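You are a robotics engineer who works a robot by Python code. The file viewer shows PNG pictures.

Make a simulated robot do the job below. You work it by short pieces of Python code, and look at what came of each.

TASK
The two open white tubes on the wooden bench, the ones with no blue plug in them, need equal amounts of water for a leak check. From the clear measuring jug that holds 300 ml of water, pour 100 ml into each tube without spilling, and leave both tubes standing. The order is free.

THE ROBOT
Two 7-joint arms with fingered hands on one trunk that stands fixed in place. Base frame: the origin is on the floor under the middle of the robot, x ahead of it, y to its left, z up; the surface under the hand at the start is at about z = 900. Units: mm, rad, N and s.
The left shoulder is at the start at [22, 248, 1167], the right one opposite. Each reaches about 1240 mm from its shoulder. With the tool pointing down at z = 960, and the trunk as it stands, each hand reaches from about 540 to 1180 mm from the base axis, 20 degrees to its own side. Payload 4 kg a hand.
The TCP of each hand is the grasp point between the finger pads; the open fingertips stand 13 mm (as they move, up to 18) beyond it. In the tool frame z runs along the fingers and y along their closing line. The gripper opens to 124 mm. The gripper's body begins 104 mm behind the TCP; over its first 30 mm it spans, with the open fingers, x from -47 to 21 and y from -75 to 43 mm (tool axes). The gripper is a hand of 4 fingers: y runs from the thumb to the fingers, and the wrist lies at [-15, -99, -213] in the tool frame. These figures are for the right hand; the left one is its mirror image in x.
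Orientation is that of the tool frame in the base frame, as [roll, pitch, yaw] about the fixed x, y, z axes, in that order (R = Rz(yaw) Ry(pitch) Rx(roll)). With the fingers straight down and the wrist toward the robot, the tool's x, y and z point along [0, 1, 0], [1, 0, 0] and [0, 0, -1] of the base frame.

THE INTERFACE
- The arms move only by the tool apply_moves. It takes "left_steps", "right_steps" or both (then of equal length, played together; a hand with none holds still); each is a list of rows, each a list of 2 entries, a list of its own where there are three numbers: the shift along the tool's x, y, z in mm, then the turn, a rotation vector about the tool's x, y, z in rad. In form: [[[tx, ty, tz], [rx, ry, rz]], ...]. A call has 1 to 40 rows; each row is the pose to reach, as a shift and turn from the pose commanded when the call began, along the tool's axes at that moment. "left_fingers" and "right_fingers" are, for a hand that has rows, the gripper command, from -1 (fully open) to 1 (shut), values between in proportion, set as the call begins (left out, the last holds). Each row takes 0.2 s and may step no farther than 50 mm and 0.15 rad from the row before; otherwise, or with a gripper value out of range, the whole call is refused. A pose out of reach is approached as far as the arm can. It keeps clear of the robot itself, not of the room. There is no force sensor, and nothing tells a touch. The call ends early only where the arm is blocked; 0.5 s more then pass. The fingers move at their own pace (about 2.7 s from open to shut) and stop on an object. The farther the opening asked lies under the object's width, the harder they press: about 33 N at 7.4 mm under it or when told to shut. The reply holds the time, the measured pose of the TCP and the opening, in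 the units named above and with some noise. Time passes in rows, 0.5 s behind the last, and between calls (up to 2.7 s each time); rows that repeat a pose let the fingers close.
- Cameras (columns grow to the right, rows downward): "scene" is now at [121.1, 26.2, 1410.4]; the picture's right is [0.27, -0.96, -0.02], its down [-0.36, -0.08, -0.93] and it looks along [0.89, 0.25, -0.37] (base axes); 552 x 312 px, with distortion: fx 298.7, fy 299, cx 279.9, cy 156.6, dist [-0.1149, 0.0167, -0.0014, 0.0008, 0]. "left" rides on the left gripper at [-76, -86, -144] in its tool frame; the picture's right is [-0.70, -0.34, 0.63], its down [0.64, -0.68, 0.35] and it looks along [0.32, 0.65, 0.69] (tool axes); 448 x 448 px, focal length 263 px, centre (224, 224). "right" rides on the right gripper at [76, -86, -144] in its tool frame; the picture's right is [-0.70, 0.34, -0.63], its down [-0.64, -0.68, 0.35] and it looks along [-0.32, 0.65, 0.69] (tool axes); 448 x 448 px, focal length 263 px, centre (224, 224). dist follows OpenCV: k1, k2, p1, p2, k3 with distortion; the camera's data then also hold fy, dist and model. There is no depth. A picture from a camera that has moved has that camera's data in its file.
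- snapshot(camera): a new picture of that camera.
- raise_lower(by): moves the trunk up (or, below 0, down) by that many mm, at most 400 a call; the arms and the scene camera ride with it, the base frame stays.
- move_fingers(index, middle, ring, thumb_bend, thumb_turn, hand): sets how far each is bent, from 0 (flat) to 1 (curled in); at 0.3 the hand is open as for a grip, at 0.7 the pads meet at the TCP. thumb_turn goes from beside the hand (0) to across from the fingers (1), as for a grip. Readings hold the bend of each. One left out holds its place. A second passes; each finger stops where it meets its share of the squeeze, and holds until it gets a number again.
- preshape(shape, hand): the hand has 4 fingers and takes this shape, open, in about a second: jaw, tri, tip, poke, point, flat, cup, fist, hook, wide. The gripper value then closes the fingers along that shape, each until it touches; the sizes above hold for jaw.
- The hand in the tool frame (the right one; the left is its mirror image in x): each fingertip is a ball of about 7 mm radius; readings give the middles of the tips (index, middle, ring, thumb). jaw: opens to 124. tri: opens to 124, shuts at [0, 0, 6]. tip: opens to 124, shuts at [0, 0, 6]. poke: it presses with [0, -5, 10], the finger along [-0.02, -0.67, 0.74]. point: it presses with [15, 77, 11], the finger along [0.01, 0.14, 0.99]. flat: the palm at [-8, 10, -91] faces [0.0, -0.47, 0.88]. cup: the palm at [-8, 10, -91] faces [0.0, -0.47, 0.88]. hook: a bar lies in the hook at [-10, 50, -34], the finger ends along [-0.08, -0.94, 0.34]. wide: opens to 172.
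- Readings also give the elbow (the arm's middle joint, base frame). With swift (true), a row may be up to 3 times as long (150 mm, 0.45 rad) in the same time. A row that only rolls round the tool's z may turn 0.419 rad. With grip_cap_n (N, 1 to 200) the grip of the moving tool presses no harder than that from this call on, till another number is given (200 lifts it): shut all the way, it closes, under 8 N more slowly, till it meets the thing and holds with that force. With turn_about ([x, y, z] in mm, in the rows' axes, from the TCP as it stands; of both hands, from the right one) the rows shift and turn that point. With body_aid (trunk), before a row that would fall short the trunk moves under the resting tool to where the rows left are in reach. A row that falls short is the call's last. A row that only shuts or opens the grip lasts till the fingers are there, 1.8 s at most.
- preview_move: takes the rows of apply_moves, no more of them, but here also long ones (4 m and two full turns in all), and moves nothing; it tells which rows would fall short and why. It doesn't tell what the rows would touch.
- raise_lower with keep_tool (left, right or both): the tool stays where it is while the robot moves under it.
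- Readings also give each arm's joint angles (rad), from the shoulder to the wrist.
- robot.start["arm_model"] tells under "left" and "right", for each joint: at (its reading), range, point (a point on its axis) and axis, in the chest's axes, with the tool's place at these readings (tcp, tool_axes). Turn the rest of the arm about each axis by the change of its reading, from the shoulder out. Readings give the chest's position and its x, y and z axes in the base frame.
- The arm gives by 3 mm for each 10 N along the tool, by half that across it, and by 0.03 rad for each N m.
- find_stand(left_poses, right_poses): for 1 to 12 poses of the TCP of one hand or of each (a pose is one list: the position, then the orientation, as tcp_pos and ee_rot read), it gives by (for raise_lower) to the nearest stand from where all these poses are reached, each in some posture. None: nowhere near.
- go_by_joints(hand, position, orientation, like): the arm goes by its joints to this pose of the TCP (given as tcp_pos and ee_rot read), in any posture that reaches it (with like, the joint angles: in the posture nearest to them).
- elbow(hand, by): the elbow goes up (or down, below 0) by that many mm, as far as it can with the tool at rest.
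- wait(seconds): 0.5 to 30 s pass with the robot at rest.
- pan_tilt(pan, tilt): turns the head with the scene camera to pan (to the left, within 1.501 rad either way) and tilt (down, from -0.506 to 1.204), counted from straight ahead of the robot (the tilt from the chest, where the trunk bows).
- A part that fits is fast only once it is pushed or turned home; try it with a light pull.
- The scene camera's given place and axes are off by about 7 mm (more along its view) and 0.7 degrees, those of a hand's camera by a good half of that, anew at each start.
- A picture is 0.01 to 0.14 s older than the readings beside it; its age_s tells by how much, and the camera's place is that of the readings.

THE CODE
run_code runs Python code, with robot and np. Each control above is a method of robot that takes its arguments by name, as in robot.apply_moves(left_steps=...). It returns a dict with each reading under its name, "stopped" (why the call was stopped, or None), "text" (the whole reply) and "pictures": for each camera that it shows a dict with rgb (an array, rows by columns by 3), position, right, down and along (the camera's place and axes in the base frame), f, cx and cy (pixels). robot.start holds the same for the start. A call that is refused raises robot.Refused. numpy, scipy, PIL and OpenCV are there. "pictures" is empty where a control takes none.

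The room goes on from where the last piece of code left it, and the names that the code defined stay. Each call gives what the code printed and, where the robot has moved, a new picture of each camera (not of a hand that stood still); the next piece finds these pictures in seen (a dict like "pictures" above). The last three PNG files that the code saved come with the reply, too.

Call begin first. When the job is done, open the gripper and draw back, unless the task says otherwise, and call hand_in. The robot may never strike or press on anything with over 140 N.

Request:
begin()

```text
The code runs in /workdir/runs/start0.
time_s: 0.0
left_tcp_pos: [814.2, 322.5, 1483.6]
left_ee_rot: [-3.141, 0.0, 1.569]
left_grip_width: 123.7
left_shape: jaw
left_bend: [0.3, 0.3, 0.3, 0.3, 0.98]
left_fingertips: [[-7.9, 68.9, 4.9], [8.7, 68.8, 5.0], [26.9, 70.6, -0.3], [0.0, -69.2, 2.4]]
left_joint angles: [1.981, 0.583, -0.962, 1.169, 1.155, -1.862, 0.449]
left_elbow: [437.1, 507.8, 1342.7]
right_tcp_pos: [647.0, -294.9, 1393.7]
right_ee_rot: [-3.14, 0.0, 1.573]
right_grip_width: 123.8
right_shape: jaw
right_bend: [0.3, 0.3, 0.3, 0.3, 0.98]
right_fingertips: [[7.5, 69.2, 5.0], [-8.8, 68.6, 5.4], [-24.9, 69.6, 0.0], [0.5, -69.6, 1.0]]
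right_joint angles: [2.086, 0.909, -1.232, 1.784, -1.648, 1.777, -2.293]
right_elbow: [327.7, -638.1, 1330.8]
trunk travel left (down, up): [-325.0, 153.0]
chest position: [-12.2, -0.9, 1164.9]
chest axes: [[0.998, -0.0002, -0.0627], [0.0002, 1.0, 0.0005], [0.0627, -0.0005, 0.998]]
head pan, tilt: [0.271, 0.319]
at 0 s; pictures: scene, right, left
```

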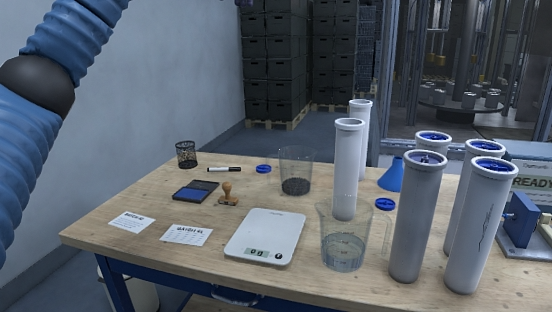

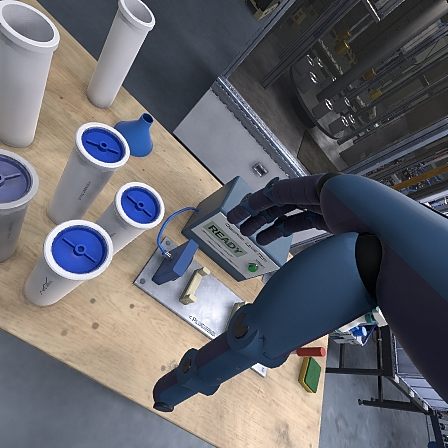

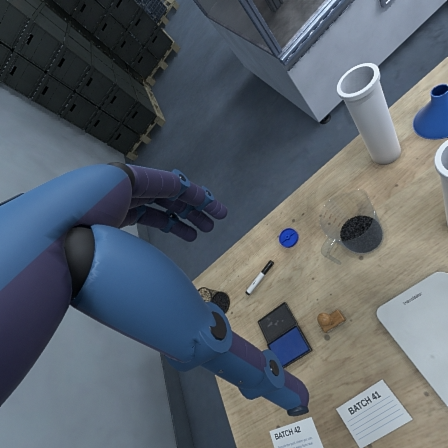

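```python
import numpy as np, cv2
from PIL import Image
s=robot.start
print(s.keys())
for k,v in s.items():
    if k not in('pictures','text'): print(k,v)
for c,p in s['pictures'].items():
    print(c,{k:v for k,v in p.items() if k!='rgb'})
def big(p,name,box=None,sc=3):
    im=Image.fromarray(p['rgb'] if isinstance(p,dict) else p)
    if box: im=im.crop(box)
    im=im.resize((int(im.width*sc),int(im.height*sc)),Image.BICUBIC); im.save(name)
big(s['pictures']['scene'],'a.png',sc=3)
big(s['pictures']['scene'],'b.png',(200,80,450,312),sc=5)
import os; print(os.listdir('.'))
```

```text
dict_keys(['stopped', 'text', 'time_s', 'left_tcp_pos', 'left_ee_rot', 'left_grip_width', 'left_shape', 'left_bend', 'left_fingertips', 'left_joint angles', 'left_elbow', 'right_tcp_pos', 'right_ee_rot', 'right_grip_width', 'right_shape', 'right_bend', 'right_fingertips', 'right_joint angles', 'right_elbow', 'trunk travel left (down, up)', 'chest position', 'chest axes', 'head pan, tilt', 'pictures', 'arm_model'])
stopped None
time_s 0.0
left_tcp_pos [814.2, 322.5, 1483.6]
left_ee_rot [-3.141, 0.0, 1.569]
left_grip_width 123.7
left_shape jaw
left_bend [0.3, 0.3, 0.3, 0.3, 0.98]
left_fingertips [[-7.9, 68.9, 4.9], [8.7, 68.8, 5.0], [26.9, 70.6, -0.3], [0.0, -69.2, 2.4]]
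left_joint angles [1.981, 0.583, -0.962, 1.169, 1.155, -1.862, 0.449]
left_elbow [437.1, 507.8, 1342.7]
right_tcp_pos [647.0, -294.9, 1393.7]
right_ee_rot [-3.14, 0.0, 1.573]
right_grip_width 123.8
right_shape jaw
right_bend [0.3, 0.3, 0.3, 0.3, 0.98]
right_fingertips [[7.5, 69.2, 5.0], [-8.8, 68.6, 5.4], [-24.9, 69.6, 0.0], [0.5, -69.6, 1.0]]
right_joint angles [2.086, 0.909, -1.232, 1.784, -1.648, 1.777, -2.293]
right_elbow [327.7, -638.1, 1330.8]
trunk travel left (down, up) [-325.0, 153.0]
chest position [-12.2, -0.9, 1164.9]
chest axes [[0.998, -0.0002, -0.0627], [0.0002, 1.0, 0.0005], [0.0627, -0.0005, 0.998]]
head pan, tilt [0.271, 0.319]
arm_model {'left': {'at': [1.98165, 0.58381, -0.96098, 1.17007, 1.15541, -1.86296, 0.44872], 'range': [[-1.15192, 2.96706], [-0.40143, 2.56563], [-2.56563, 2.56563], [0.03491, 2.51327], [-2.86234, 2.86234], [-2.00713, 2.00713], [-3.00197, 3.00197]], 'point': [[33.8, 163.4, 1.7], [33.9, 248.7, 1.6], [152.9, 334.7, 54.2], [437.4, 510.4, 202.7], [531.9, 475.0, 324.1], [683.7, 339.8, 579.5], [719.7, 339.8, 537.8]], 'axis': [[0.0, -1.0, 0.0005], [-0.4042, 0.0005, 0.9147], [-0.7632, -0.5513, -0.3369], [0.62, -0.4783, -0.6219], [-0.4651, 0.4143, -0.7823], [-0.3279, -0.9015, -0.2825], [-0.6535, 0.0005, 0.7569]], 'slides': [False, False, False, False, False, False, False], 'tcp': [796.8, 324.6, 373.3], 'tool_axes': [[-0.0005, 1.0, -0.0012], [0.9978, 0.0006, 0.0664], [0.0664, -0.0011, -0.9978]]}, 'right': {'at': [2.08584, 0.90897, -1.23168, 1.78442, -1.64846, 1.77744, -2.29424], 'range': [[-1.15192, 2.96706], [-0.40143, 2.56563], [-2.56563, 2.56563], [0.03491, 2.51327], [-2.86234, 2.86234], [-2.00713, 2.00713], [-3.00197, 3.00197]], 'point': [[33.8, -162.1, 1.9], [33.8, -247.5, 1.9], [117.0, -370.5, 49.6], [328.6, -636.4, 185.0], [406.1, -547.4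, 289.9], [522.4, -307.9, 478.7], [558.4, -307.9, 437.1]], 'axis': [[0.0, -1.0, 0.0005], [0.4971, -0.0005, -0.8677], [0.5332, -0.7888, 0.3059], [-0.6965, -0.2041, 0.6879], [0.3562, 0.7339, 0.5784], [-0.567, 0.6618, -0.4905], [0.6538, -0.0006, -0.7566]], 'slides': [False, False, False, False, False, False, False], 'tcp': [635.5, -293.0, 272.6], 'tool_axes': [[0.0003, 1.0, -0.0005], [0.9978, -0.0002, 0.0668], [0.0668, -0.0006, -0.9978]]}}
scene {'position': array([ 121.1,   26.2, 1410.4]), 'right': array([ 0.266 , -0.9638, -0.0172]), 'down': array([-0.3614, -0.0831, -0.9287]), 'along': array([ 0.8937,  0.2532, -0.3704]), 'f': 298.7, 'cx': 279.9, 'cy': 156.6, 'fy': 299.0, 'dist': array([-0.1149,  0.0167, -0.0014,  0.0008,  0.    ]), 'model': 'radial', 'age_s': 0.024}
right {'position': array([ 558.7, -218.6, 1537.1]), 'right': array([ 0.3373, -0.6969,  0.6329]), 'down': array([-0.6819, -0.6444, -0.3461]), 'along': array([ 0.649 , -0.3148, -0.6926]), 'f': 263.0, 'cx': 224.0, 'cy': 224.0, 'age_s': 0.046}
left {'position': array([ 728.6,  246.4, 1627.2]), 'right': array([-0.3369, -0.6973, -0.6326]), 'down': array([-0.6827,  0.6436, -0.3458]), 'along': array([ 0.6483,  0.3155, -0.693 ]), 'f': 263.0, 'cx': 224.0, 'cy': 224.0, 'age_s': 0.054}
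['now.json', '.link', '.new', 'a.png', '.mark', '.shown', 'printed.txt', 'pics', 'b.png']
at 0 s; pictures: a.png, b.png
```

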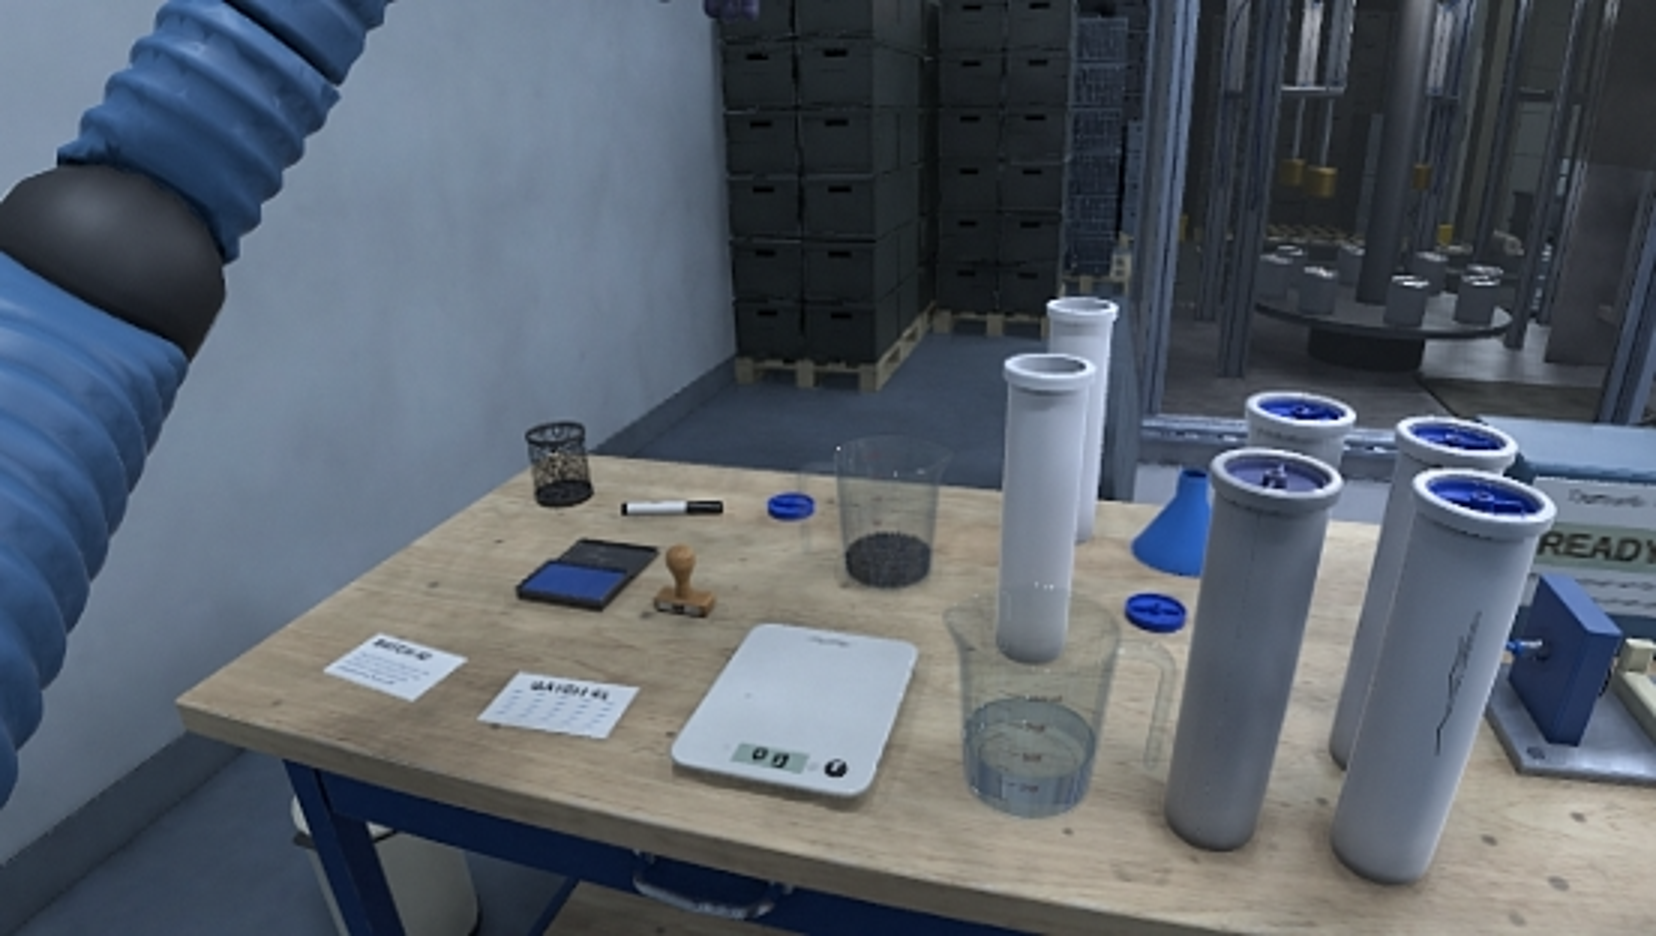

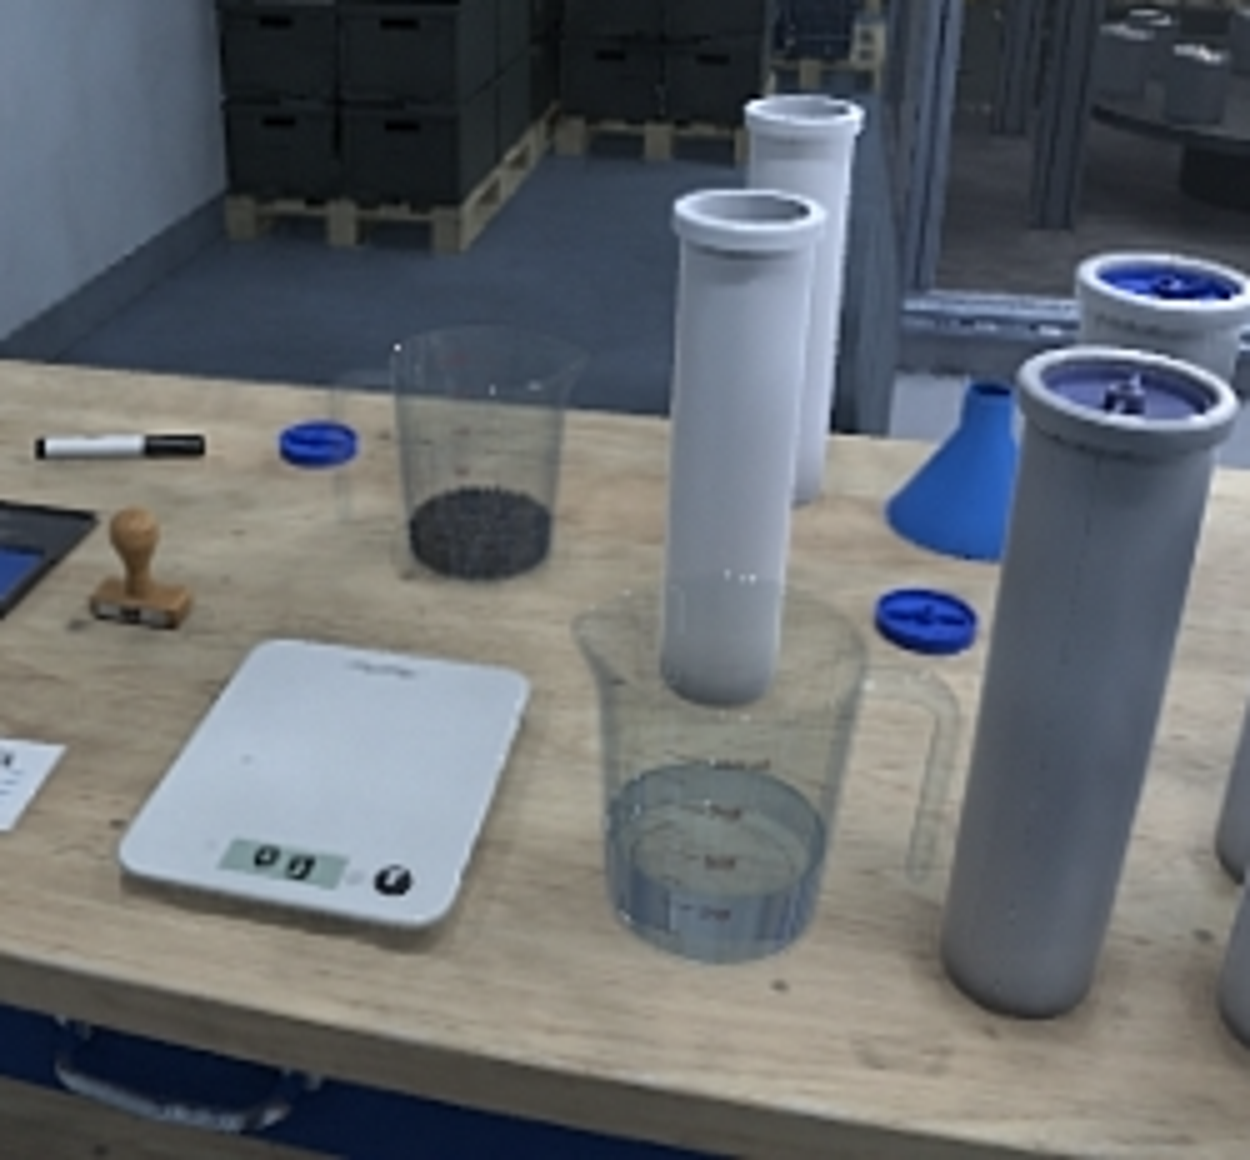

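```python
from scipy.spatial.transform import Rotation as Rot
def ray(p,u,v):
    fx=p['f']; fy=p.get('fy',fx)
    K=np.array([[fx,0,p['cx']],[0,fy,p['cy']],[0,0,1.]])
    d=np.array(p.get('dist',np.zeros(5)),float)
    xy=cv2.undistortPointsIter(np.array([[[u,v]]],float),K,d,None,None,(3,100,1e-9))[0,0]
    r=xy[0]*np.array(p['right'])+xy[1]*np.array(p['down'])+np.array(p['along'])
    return np.array(p['position'],float), r/np.linalg.norm(r)
def onz(p,u,v,z=900):
    o,r=ray(p,u,v); return o+r*(z-o[2])/r[2]
def proj(p,X):
    X=np.atleast_2d(X)-np.array(p['position'])
    c=np.stack([X@p['right'],X@p['down'],X@p['along']],1)
    fx=p['f']; fy=p.get('fy',fx)
    K=np.array([[fx,0,p['cx']],[0,fy,p['cy']],[0,0,1.]])
    d=np.array(p.get('dist',np.zeros(5)),float)
    return cv2.projectPoints(c.astype(float),np.zeros(3),np.zeros(3),K,d)[0][:,0]
def tri(obs):
    A=np.zeros((3,3));b=np.zeros(3);rs=[]
    for p,u,v in obs:
        o,r=ray(p,u,v);M=np.eye(3)-np.outer(r,r);A+=M;b+=M@o;rs.append((o,M))
    X=np.linalg.solve(A,b)
    return X,[round(float(np.linalg.norm(M@(X-o))),1) for o,M in rs]
np.set_printoptions(precision=3,suppress=True,linewidth=160)
S0,R0,L0=[s['pictures'][k] for k in('scene','right','left')]
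print('far tube top',tri([(S0,361,101.5),(R0,137,11),(L0,359,80)]))
print('near tube top',tri([(S0,349.3,122),(R0,28,23)]))
for n,(u,v) in dict(jug=(342.5,260),near=(344,214),far=(358,177),scale=(267,232),scFL=(223,256),scFR=(289,267),scBL=(253,207),scBR=(307,214),gray=(404,273),plugfront=(459,284),plugback=(453,252),jug2=(296,187),cap=(385,205),funnel=(394,184),edgeL=(59,235),edge=(400,305),back=(200,152),handle=(384,255)).items(): print(n,onz(S0,u,v))
big(R0,'a.png',sc=2.5);big(L0,'b.png',sc=2.5)
```

```text
far tube top (array([1174.805,   32.323, 1194.171]), [10.3, 8.8, 7.0])
near tube top (array([ 911.939,   52.319, 1195.579]), [5.1, 5.1])
jug [719.501  39.248 900.   ]
near [932.549  52.233 900.   ]
far [1212.921   18.579  900.   ]
scale [786.713 257.083 900.   ]
scFL [659.786 334.778 900.   ]
scFR [664.208 162.464 900.   ]
scBL [905.221 342.77  900.   ]
scBR [906.317 164.375 900.   ]
gray [ 704.325 -106.925  900.   ]
plugfront [ 690.824 -228.712  900.   ]
plugback [ 808.102 -241.138  900.   ]
jug2 [1075.496  237.298  900.   ]
cap [1016.463  -75.436  900.   ]
funnel [1180.901 -115.935  900.   ]
edgeL [595.532 849.254 900.   ]
edge [604.34 -90.58 900.  ]
back [1322.854  773.571  900.   ]
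handle [761.082 -62.48  900.   ]
at 0 s; pictures: a.png, b.png
```

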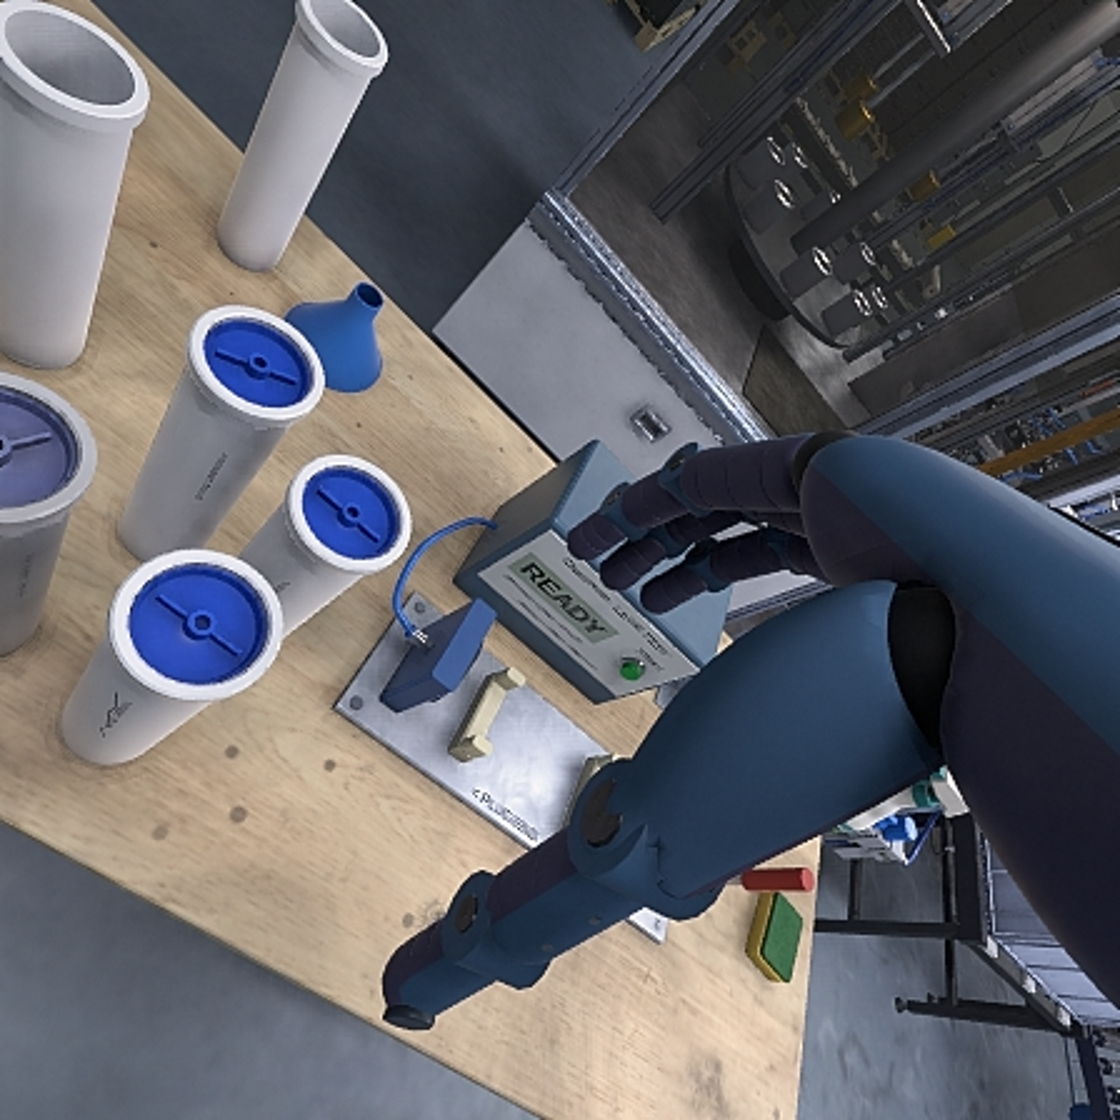

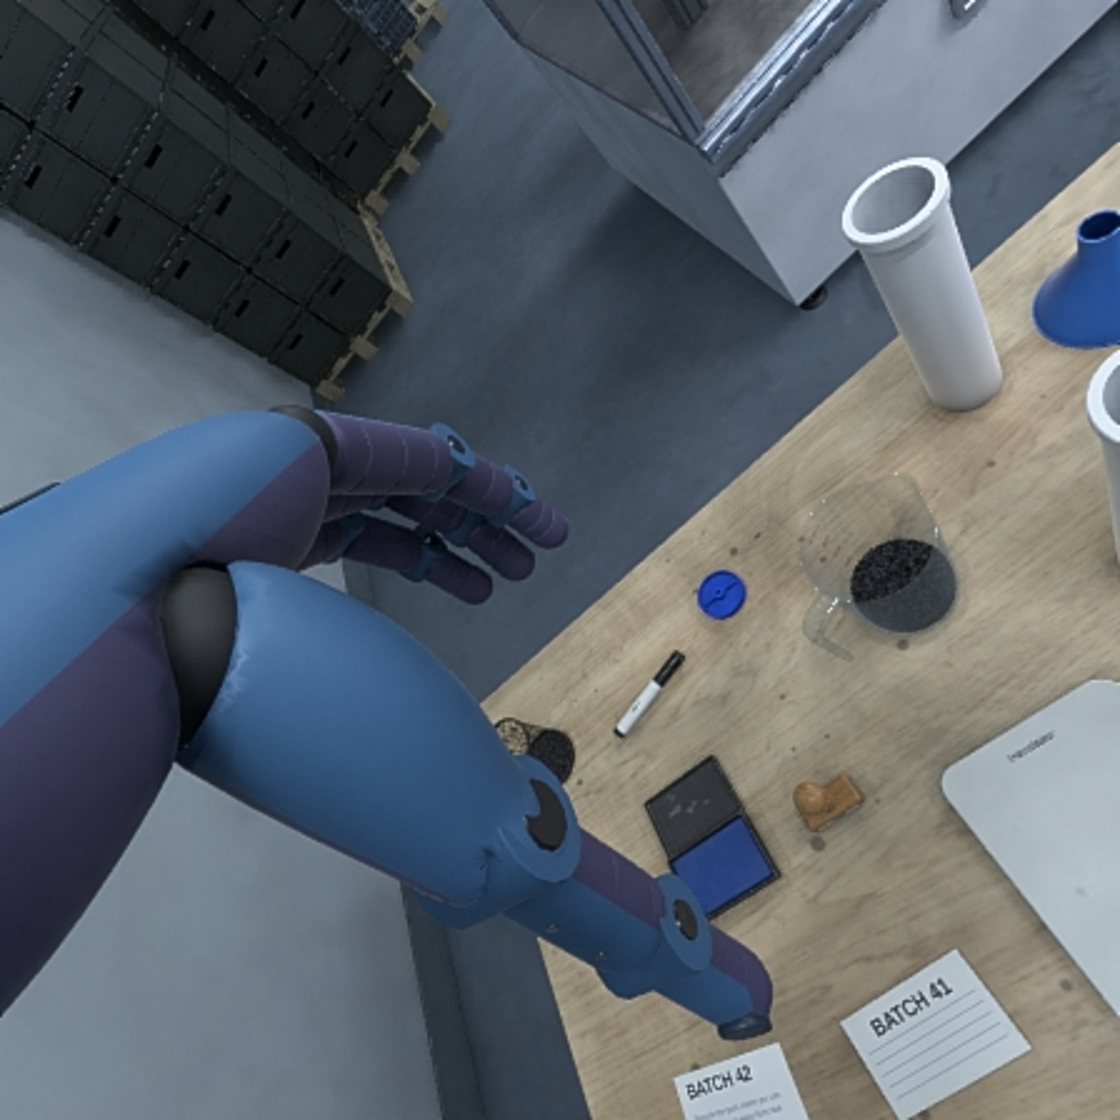

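```python
ST={'r':robot.start}
PICS=[]
def upd(r):
    ST['r']=r
    if r.get('stopped'): print('STOPPED:',r['stopped'])
    return r
def pose(h,r=None):
    r=r or ST['r']
    return np.array(r[h+'_tcp_pos'],float),Rot.from_euler('xyz',r[h+'_ee_rot']).as_matrix()
def snap(c):
    r=robot.snapshot(camera=c); p=r['pictures'][c]
    if 'left_tcp_pos' in r: ST['r']=r
    p=dict(p); p['cam']=c; p['L']=pose('left'); p['Rr']=pose('right'); PICS.append(p); return p
def interp(p0,R0_,wps,v=30,w=0.1,ease=True):
    out=[];pa,Ra=p0,R0_
    for pb,Rb in wps:
        pb=np.array(pb,float)
        rv=Rot.from_matrix(Ra.T@Rb).as_rotvec()
        n=max(np.linalg.norm(pb-pa)/v,np.linalg.norm(rv)/w)
        n=max(1,int(np.ceil(n*(1.5 if ease else 1))))
        for i in range(1,n+1):
            t=i/n
            if ease: t=t*t*(3-2*t)
            out.append((pa+(pb-pa)*t,Ra@Rot.from_rotvec(rv*t).as_matrix()))
        pa,Ra=pb,Rb
    return out
def torows(p0,R0_,ps):
    return [[[float(x) for x in R0_.T@(p-p0)],[float(x) for x in Rot.from_matrix(R0_.T@R).as_rotvec()]] for p,R in ps]
CMD={h:pose(h) for h in('left','right')}
def play(h,ps,fingers=None,**kw):
    r=None
    for i in range(0,len(ps),40):
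        ch=ps[i:i+40]
        a={h+'_steps':torows(*CMD[h],ch)}
        if fingers is not None: a[h+'_fingers']=fingers
        r=upd(robot.apply_moves(**a,**kw))
        CMD[h]=ch[-1]
        p,R=pose(h)
        e=np.linalg.norm(p-ch[-1][0]); ea=np.linalg.norm(Rot.from_matrix(R.T@ch[-1][1]).as_rotvec())
        if r['stopped'] or e>12 or ea>0.08:
            print('OFF',e,ea,r['text'][:600]); CMD[h]=(p,R); raise RuntimeError('move off')
    return r
def go(h,wps,v=40,w=0.13,fingers=None,ease=True,**kw):
    r=play(h,interp(*CMD[h],wps,v,w,ease),fingers,**kw); show(h); return r
def show(h):
    r=ST['r'];p,R=pose(h)
    print(h,'t',r['time_s'],'p',p,'err',p-CMD[h][0],'rot err',Rot.from_matrix(R@CMD[h][1].T).as_rotvec(),'w',r[h+'_grip_width'],'q',r[h+'_joint angles'],'elb',r[h+'_elbow'])
def prev(h,wps):
    r=robot.preview_move(**{h+'_steps':torows(*CMD[h],[(np.array(p,float),R) for p,R in wps])}); print(r['text']); return r
def Rz(d): return Rot.from_euler('z',d,degrees=True).as_matrix()
def Ry(d): return Rot.from_euler('y',d,degrees=True).as_matrix()
def Rx(d): return Rot.from_euler('x',d,degrees=True).as_matrix()
RD=np.array([[0,1,0],[1,0,0],[0,0,-1.]]).T
SIDE={'left':np.array([[0,0,-1],[0,1,0],[1,0,0.]]).T,'right':np.array([[0,0,1],[0,-1,0],[1,0,0.]]).T}
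def side(h,yaw,pitch): return Rz(yaw)@Ry(pitch)@SIDE[h]
CAMT={}
for h in('left','right'):
    p,R=pose(h,robot.start);c=robot.start['pictures'][h]
    CAMT[h]=(R.T@(c['position']-p),R.T@np.stack([c['right'],c['down'],c['along']],1))
    print(CAMT[h])
def vcam(h,p,R):
    t,C=CAMT[h];M=R@C
    return dict(position=np.array(p)+R@t,right=M[:,0],down=M[:,1],along=M[:,2],f=263.,cx=224.,cy=224.)
J=np.array([720,39,970.])
for p,R in [((760,260,1300),side('left',-90,90)),((700,200,1300),side('left',-130,90)),((700,200,1280),side('left',-70,50)),((650,180,1150),side('left',-50,30))]:
    c=vcam('left',p,R);print(c['position'],proj(c,J)); prev('left',[(p,R)])
```

```text
(array([ -76.254,  -85.548, -143.549]), array([[-0.698,  0.642,  0.317],
       [-0.335, -0.684,  0.648],
       [ 0.633,  0.346,  0.693]]))
(array([  76.494,  -88.36 , -143.259]), array([[-0.698, -0.643, -0.316],
       [ 0.335, -0.683,  0.649],
       [-0.633,  0.347,  0.692]]))
[ 674.452  183.746 1443.549] [[549.221 257.606]]
every row is in reach
left fingertips at the last pose, as now bent (base frame): [[828.0, 253.0, 1297.0], [828.0, 270.0, 1297.0], [829.0, 287.0, 1302.0], [690.0, 261.0, 1301.0]]
[ 585.451  196.576 1443.549] [[373.183 225.317]]
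every row is in reach
left fingertips at the last pose, as now bent (base frame): [[747.0, 151.0, 1297.0], [758.0, 164.0, 1297.0], [769.0, 176.0, 1302.0], [646.0, 245.0, 1301.0]]
[ 608.031  202.557 1438.98 ] [[338.776 371.351]]
every row is in reach
left fingertips at the last pose, as now bent (base frame): [[767.0, 216.0, 1283.0], [762.0, 228.0, 1272.0], [758.0, 244.0, 1265.0], [634.0, 177.0, 1281.0]]
[ 529.064  191.036 1287.812] [[307.986 376.257]]
every row is in reach
left fingertips at the last pose, as now bent (base frame): [[707.0, 219.0, 1156.0], [702.0, 225.0, 1141.0], [694.0, 236.0, 1129.0], [597.0, 136.0, 1151.0]]
at 0 s; pictures: scene
```

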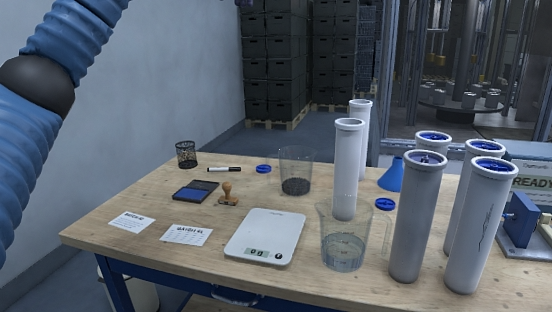

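```python
go('left',[((770,215,1320),side('left',-130,90))])
A1=snap('left'); big(A1,'a.png',sc=2.5)
print(ST['r']['chest position'])
```

```text
left t 2.9 p [ 768.3  215.6 1320.7] err [-1.7  0.6  0.7] rot err [-0.001  0.003  0.004] w 123.7 q [1.676, 0.648, -0.831, 1.529, 1.457, -1.698, 0.148] elb [453.3, 542.0, 1208.9]
[-11.0, -0.6, 1163.3]
at 3 s; pictures: scene, left, a.png
```

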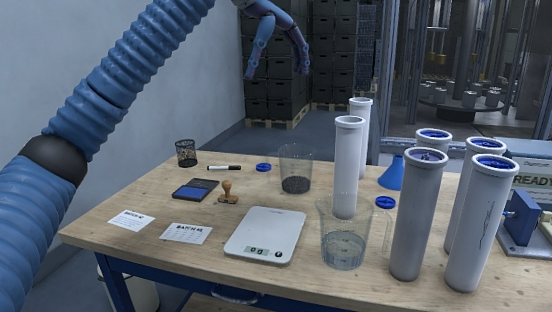

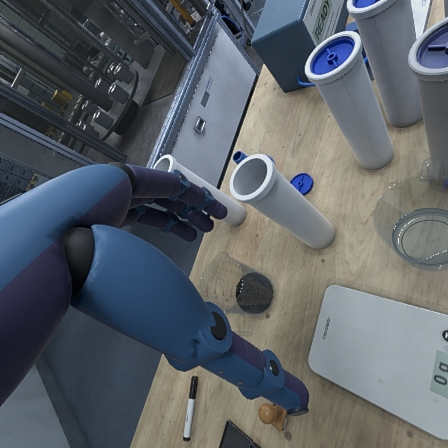

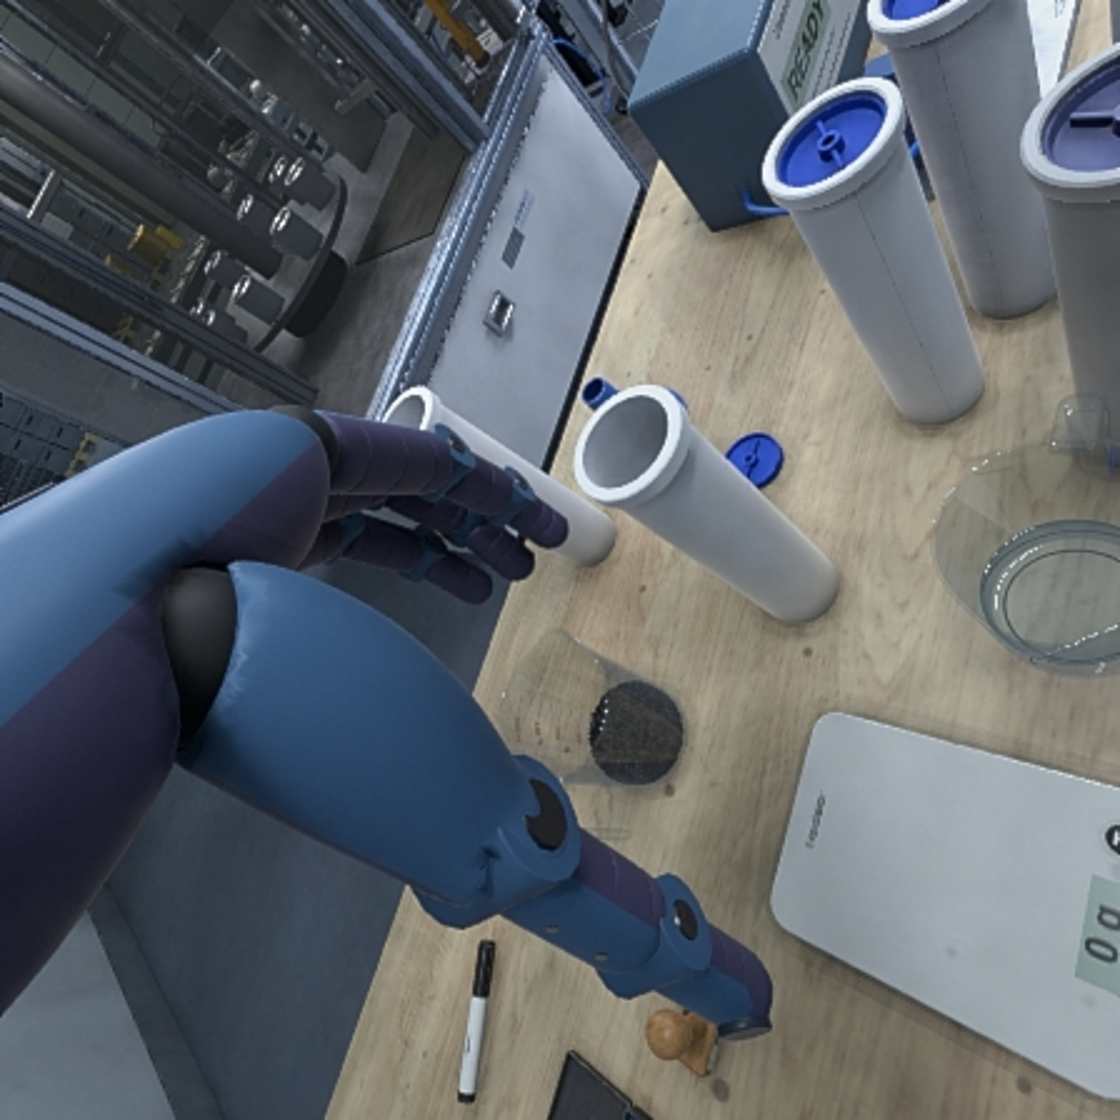

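```python
def aim(h,R,X,u,v,d):
    t,C=CAMT[h]; r=C@np.array([(u-224)/263,(v-224)/263,1]); r/=np.linalg.norm(r)
    return np.array(X)-R@r*d-R@t
for yaw,pit,roll in [(-130,90,0),(-130,110,0),(-100,90,0),(-70,70,0),(-70,50,0),(-90,50,0),(-60,30,0),(-60,10,0),(-90,20,0)]:
    R=side('left',yaw,pit)
    p=aim('left',R,J,330,200,340); print(yaw,pit,p,vcam('left',p,R)['position'],'wrist',p+R@[15,-99,-213])
```

```text
-130 90 [ 700.739  164.237 1114.299] [ 586.19   160.812 1257.849] wrist [ 634.543  239.363 1327.299]
-130 110 [ 665.776  122.57  1134.175] [ 522.625   85.058 1242.987] wrist [ 552.171  141.197 1339.46 ]
-100 90 [ 640.701  137.828 1114.299] [ 543.211   77.588 1257.849] wrist [ 545.81   169.791 1327.299]
-70 70 [ 586.755  126.58  1077.019] [ 514.081   76.123 1237.992] wrist [ 463.988  174.422 1272.043]
-70 50 [ 576.874  153.728 1026.831] [ 484.905  156.285 1185.811] wrist [ 433.087  259.323 1180.356]
-90 50 [ 624.745  195.761 1026.831] [ 539.197  229.62  1185.811] wrist [ 525.745  344.166 1180.356]
-60 30 [554.134 135.778 969.788] [ 436.952  167.647 1107.6  ] wrist [ 372.416  252.523 1063.297]
-60 10 [559.198 127.006 912.771] [ 421.048  195.193 1012.793] wrist [367.277 261.423 934.985]
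-90 20 [624.745 203.175 940.836] [ 539.197  311.987 1061.588] wrist [525.745 408.46  999.591]
at 3 s; pictures: none, as the robot has not moved
```

```python
go('left',[((700,180,1170),side('left',-130,90))])
A2=snap('left'); big(A2,'a.png',sc=2.5)
go('left',[((600,170,1100),side('left',-80,65))])
A3=snap('left'); big(A3,'b.png',sc=2.5)
go('left',[((570,170,1040),side('left',-68,35))])
A4=snap('left'); big(A4,'c.png',sc=2.5)
```

```text
left t 4.8 p [ 699.3  182.2 1170.5] err [-0.7  2.2  0.5] rot err [0.002 0.003 0.003] w 123.7 q [1.445, 0.775, -0.855, 1.897, 1.395, -1.559, 0.325] elb [412.4, 589.3, 1117.4]
left t 8.1 p [ 599.   170.2 1103.9] err [-1.   0.2  3.9] rot err [0.001 0.004 0.003] w 123.7 q [1.232, 0.939, -0.789, 2.307, 1.096, -1.573, 1.477] elb [335.2, 651.1, 1064.2]
left t 9.9 p [ 570.7  170.5 1041.5] err [0.7 0.5 1.5] rot err [-0.004  0.003  0.001] w 123.7 q [0.761, 1.136, -0.628, 2.499, 0.717, -1.079, 1.981] elb [195.6, 711.9, 1002.7]
at 10 s; pictures: scene, left, a.png, b.png, c.png
```

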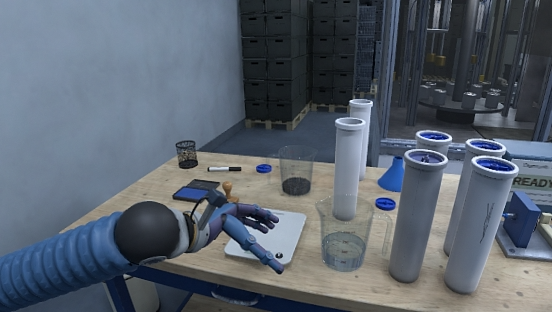

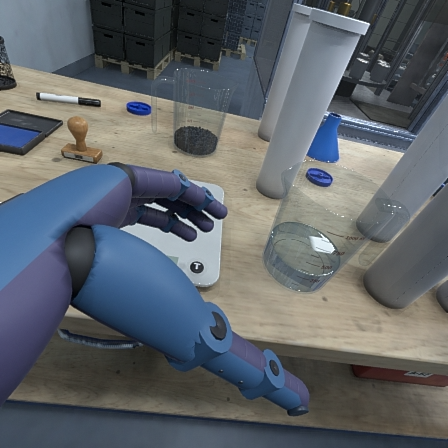

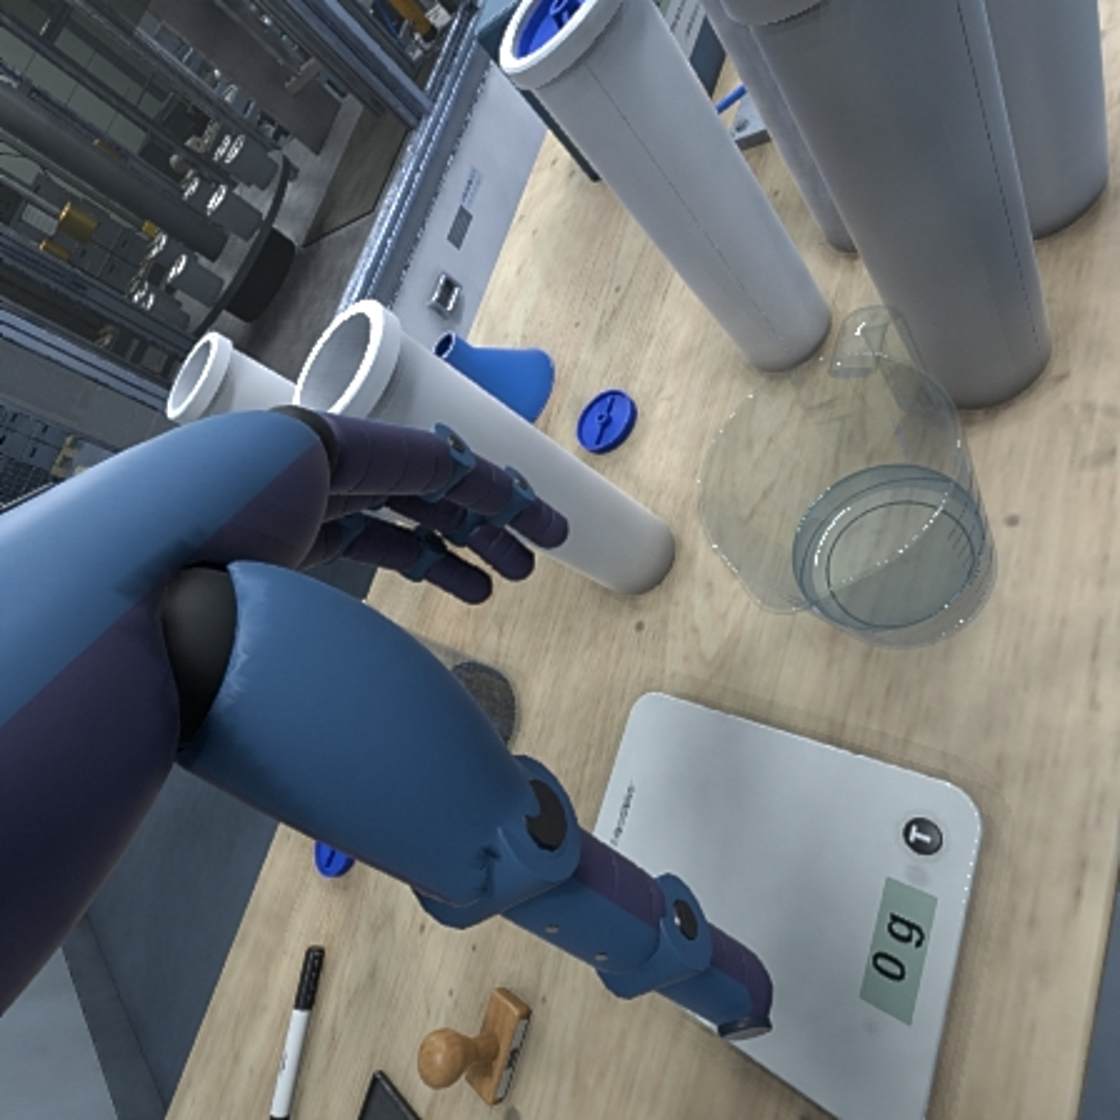

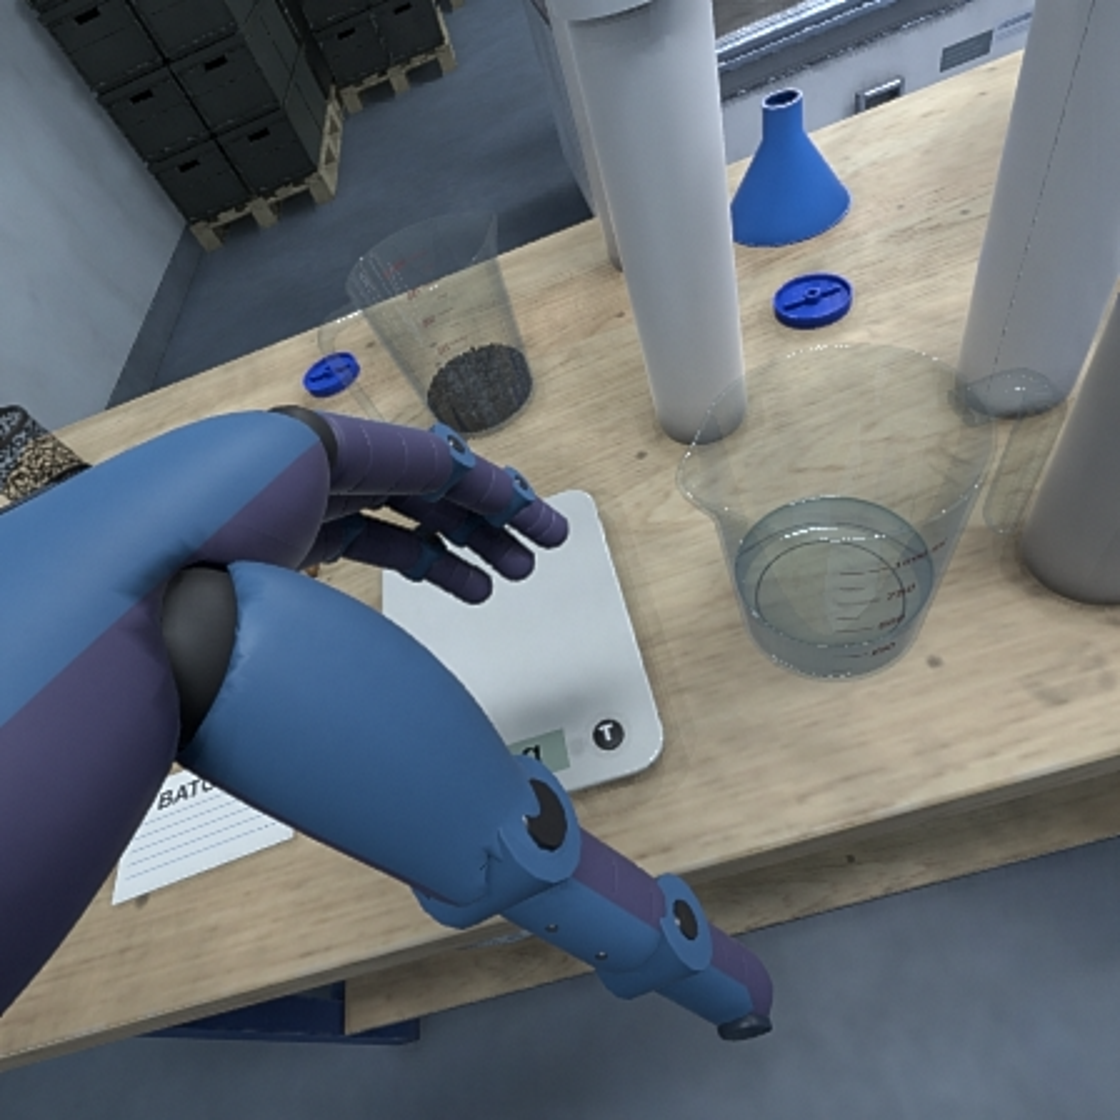

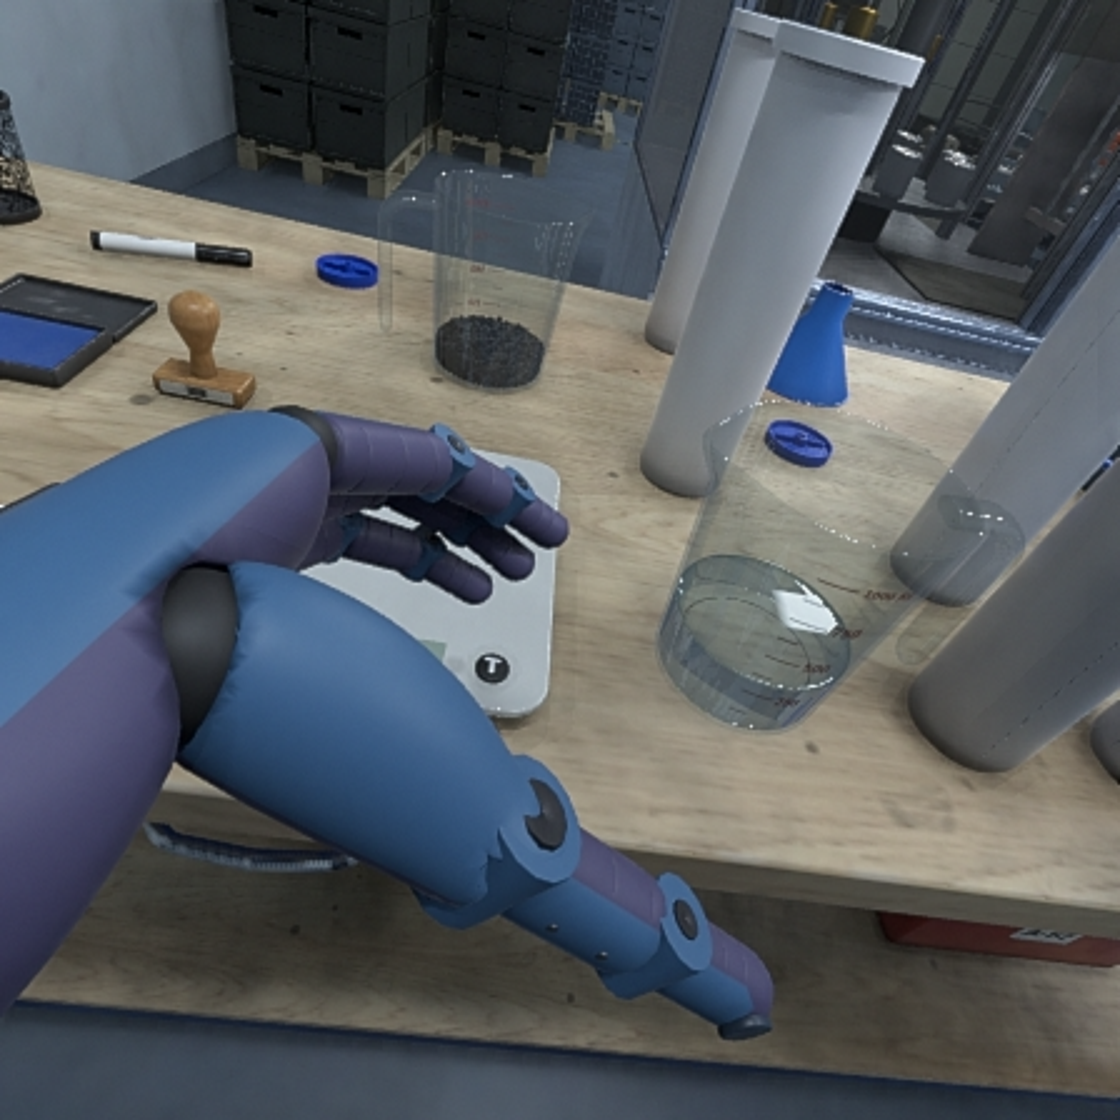

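```python
from scipy.optimize import least_squares
L0=dict(L0);L0['L']=pose('left',robot.start);L0['cam']='left'
views=[L0,A1,A2,A3,A4]
sift=cv2.SIFT_create(contrastThreshold=0.015)
def feats(p):
    g=cv2.cvtColor(cv2.resize(p['rgb'],None,fx=2,fy=2,interpolation=cv2.INTER_CUBIC),cv2.COLOR_RGB2GRAY)
    k,d=sift.detectAndCompute(g,None)
    return (np.array([q.pt for q in k])+0.25)/2,d
def getmatches(views,tol=5):
    F=[feats(p) for p in views];M=[]
    bf=cv2.BFMatcher()
    for i in range(len(views)):
        for j in range(i+1,len(views)):
            n=0
            for a,b in bf.knnMatch(F[i][1],F[j][1],k=2):
                if a.distance<0.78*b.distance:
                    u=F[i][0][a.queryIdx];v=F[j][0][a.trainIdx]
                    if np.linalg.norm(u-v)<3: continue
                    X,e=tri([(views[i],*u),(views[j],*v)])
                    if (X-views[i]['position'])@views[i]['along']<150 or (X-views[j]['position'])@views[j]['along']<150: continue
                    if np.linalg.norm(proj(views[i],X)[0]-u)<tol and np.linalg.norm(proj(views[j],X)[0]-v)<tol:
                        M.append((i,j,u,v,X));n+=1
            print(i,j,n,end='; ')
    return M
M=getmatches(views)
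def corr(p,x):
    q=dict(p);C=np.stack([p['right'],p['down'],p['along']],1)
    U,_,Vt=np.linalg.svd(C);C=U@Vt
    q['position']=np.array(p['position'])+C@x[:3]
    C=C@Rot.from_rotvec(x[3:6]).as_matrix()
    q['right'],q['down'],q['along']=C.T
    return q
man=[[(2,1012,520),(3,935,662),(4,812,748)],[(1,807,652),(2,639,627),(3,641,454),(4,614,474)],[(2,922,836),(3,608,734),(4,491,667)],[(1,597,391),(2,446,346),(3,783,98),(4,838,289)]]
def res(x):
    V=[corr(p,x) for p in views];r=[]
    for i,j,u,v,_ in M:
        o1,r1=ray(V[i],*u);o2,r2=ray(V[j],*v);b=o2-o1;b/=np.linalg.norm(b)
        n1=np.cross(b,r1);n2=np.cross(b,r2)
        r.append(263*(n1@r2)/np.sqrt(n1@n1+n2@n2))
    for m in man:
        X,_=tri([(V[i],a/2.5,b/2.5) for i,a,b in m])
        for i,a,b in m: r+=list(proj(V[i],X)[0]-[a/2.5,b/2.5])
    return np.r_[r,x[:3]/4*.5,x[3:]/0.007*.5]
o=least_squares(res,np.zeros(6),loss='soft_l1',f_scale=0.5,x_scale=[1,1,1,.003,.003,.003])
print(o.x,np.median(abs(res(np.zeros(6)))),np.median(abs(o.fun)),np.sqrt(np.diag(np.linalg.inv(o.jac.T@o.jac)))*.5)
XL=o.x
V=[corr(p,XL) for p in views]
for m in man: print(tri([(V[i],a/2.5,b/2.5) for i,a,b in m]),tri([(views[i],a/2.5,b/2.5) for i,a,b in m]))
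```

```text
0 1 74; 0 2 36; 0 3 40; 0 4 30; 1 2 260; 1 3 61; 1 4 28; 2 3 154; 2 4 89; 3 4 139; [ 2.763  0.628 11.851  0.     0.002 -0.001] 0.35589304527283616 0.26631871166152393 [0.568 0.351 1.078 0.001 0.001 0.001]
(array([667.576,  14.49 , 906.515]), [0.4, 0.6, 0.2]) (array([665.093,  12.953, 905.548]), [0.6, 0.1, 0.6])
(array([891.515, 117.022, 903.587]), [1.5, 1.5, 1.0, 1.8]) (array([890.619, 119.252, 907.078]), [0.4, 0.7, 0.4, 0.4])
(array([673.326, 189.753, 923.377]), [0.3, 0.8, 0.7]) (array([670.737, 193.396, 923.516]), [0.7, 0.8, 1.5])
(array([1138.81 ,  -93.321, 1005.139]), [1.2, 2.4, 0.4, 1.3]) (array([1140.849,  -94.056, 1010.641]), [0.2, 1.8, 1.5, 2.3])
at 10 s; pictures: none, as the robot has not moved
```

```python
p,R=A4['L']
tips=np.array(ST['r']['left_fingertips'])@R.T+p
print(proj(A4,tips)*2.5); print(proj(V[4],tips)*2.5)
corr0=corr
def corr(p,x):
    q=corr0(p,x)
    if len(x)>6: q['f']=p['f']+x[6]
    return q
def res2(x):
    r=res(x[:6]) if False else None
    V=[corr(p,x) for p in views];r=[]
    for i,j,u,v,_ in M:
        o1,r1=ray(V[i],*u);o2,r2=ray(V[j],*v);b=o2-o1;b/=np.linalg.norm(b)
        n1=np.cross(b,r1);n2=np.cross(b,r2)
        r.append(263*(n1@r2)/np.sqrt(n1@n1+n2@n2))
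    for m in man:
        X,_=tri([(V[i],a/2.5,b/2.5) for i,a,b in m])
        for i,a,b in m: r+=list(proj(V[i],X)[0]-[a/2.5,b/2.5])
    return np.r_[r,x[:3]/4*.5,x[3:6]/0.007*.5]
o=least_squares(res2,np.zeros(7),loss='soft_l1',f_scale=0.5,x_scale=[1,1,1,.003,.003,.003,1]); print(o.x,np.median(abs(o.fun)))
for P in views:
    p,R=P['L']; print(R.T@(P['position']-p), Rot.from_matrix(CAMT['left'][1].T@R.T@np.stack([P['right'],P['down'],P['along']],1)).as_rotvec())
```

```text
[[547.402 530.302]
 [515.473 561.432]
 [469.93  585.569]
 [726.207 975.078]]
[[ 536.852  526.892]
 [ 503.393  559.742]
 [ 455.557  585.142]
 [ 725.415 1010.474]]
[ 2.409  0.816 10.566  0.     0.003 -0.001  0.54 ] 0.26467720964656893
[ -76.254  -85.548 -143.549] [-0.  0.  0.]
[ -76.229  -86.51  -145.034] [0.002 0.001 0.005]
[ -77.775  -87.748 -144.886] [ 0.004 -0.002  0.003]
[ -73.896  -87.052 -142.466] [ 0.003 -0.001  0.002]
[ -76.389  -87.795 -146.808] [0.001 0.    0.004]
at 10 s; pictures: none, as the robot has not moved
```

```python
for i in range(6):
    P=snap('left');print(P['position'],P['along'],P['L'][0],ST['r']['left_ee_rot'],ST['r']['time_s'],ST['r']['left_joint angles'])
print(A4['position'],A4['along'])
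print(robot.snapshot(camera='left')['text'])
big(P,'a.png',(200,330,330,440),8)
```

```text
[ 461.1  208.9 1188.5] [ 0.744 -0.116 -0.658] [ 570.7  170.5 1041.5] [-3.134, 0.962, 1.962] 9.9 [0.761, 1.136, -0.628, 2.499, 0.717, -1.079, 1.981]
[ 461.1  208.9 1188.5] [ 0.744 -0.116 -0.658] [ 570.7  170.5 1041.5] [-3.134, 0.962, 1.962] 9.9 [0.761, 1.136, -0.628, 2.499, 0.717, -1.079, 1.981]
[ 461.1  208.9 1188.5] [ 0.744 -0.116 -0.658] [ 570.7  170.5 1041.5] [-3.134, 0.962, 1.962] 9.9 [0.761, 1.136, -0.628, 2.499, 0.717, -1.079, 1.981]
[ 461.1  208.9 1188.5] [ 0.744 -0.116 -0.658] [ 570.7  170.5 1041.5] [-3.134, 0.962, 1.962] 9.9 [0.761, 1.136, -0.628, 2.499, 0.717, -1.079, 1.981]
[ 461.1  208.9 1188.5] [ 0.744 -0.116 -0.658] [ 570.7  170.5 1041.5] [-3.134, 0.962, 1.962] 9.9 [0.761, 1.136, -0.628, 2.499, 0.717, -1.079, 1.981]
[ 461.1  208.9 1188.5] [ 0.744 -0.116 -0.658] [ 570.7  170.5 1041.5] [-3.134, 0.962, 1.962] 9.9 [0.761, 1.136, -0.628, 2.499, 0.717, -1.079, 1.981]
[ 461.1  208.9 1188.5] [ 0.744 -0.116 -0.658]
taken
at 10 s; pictures: a.png
```

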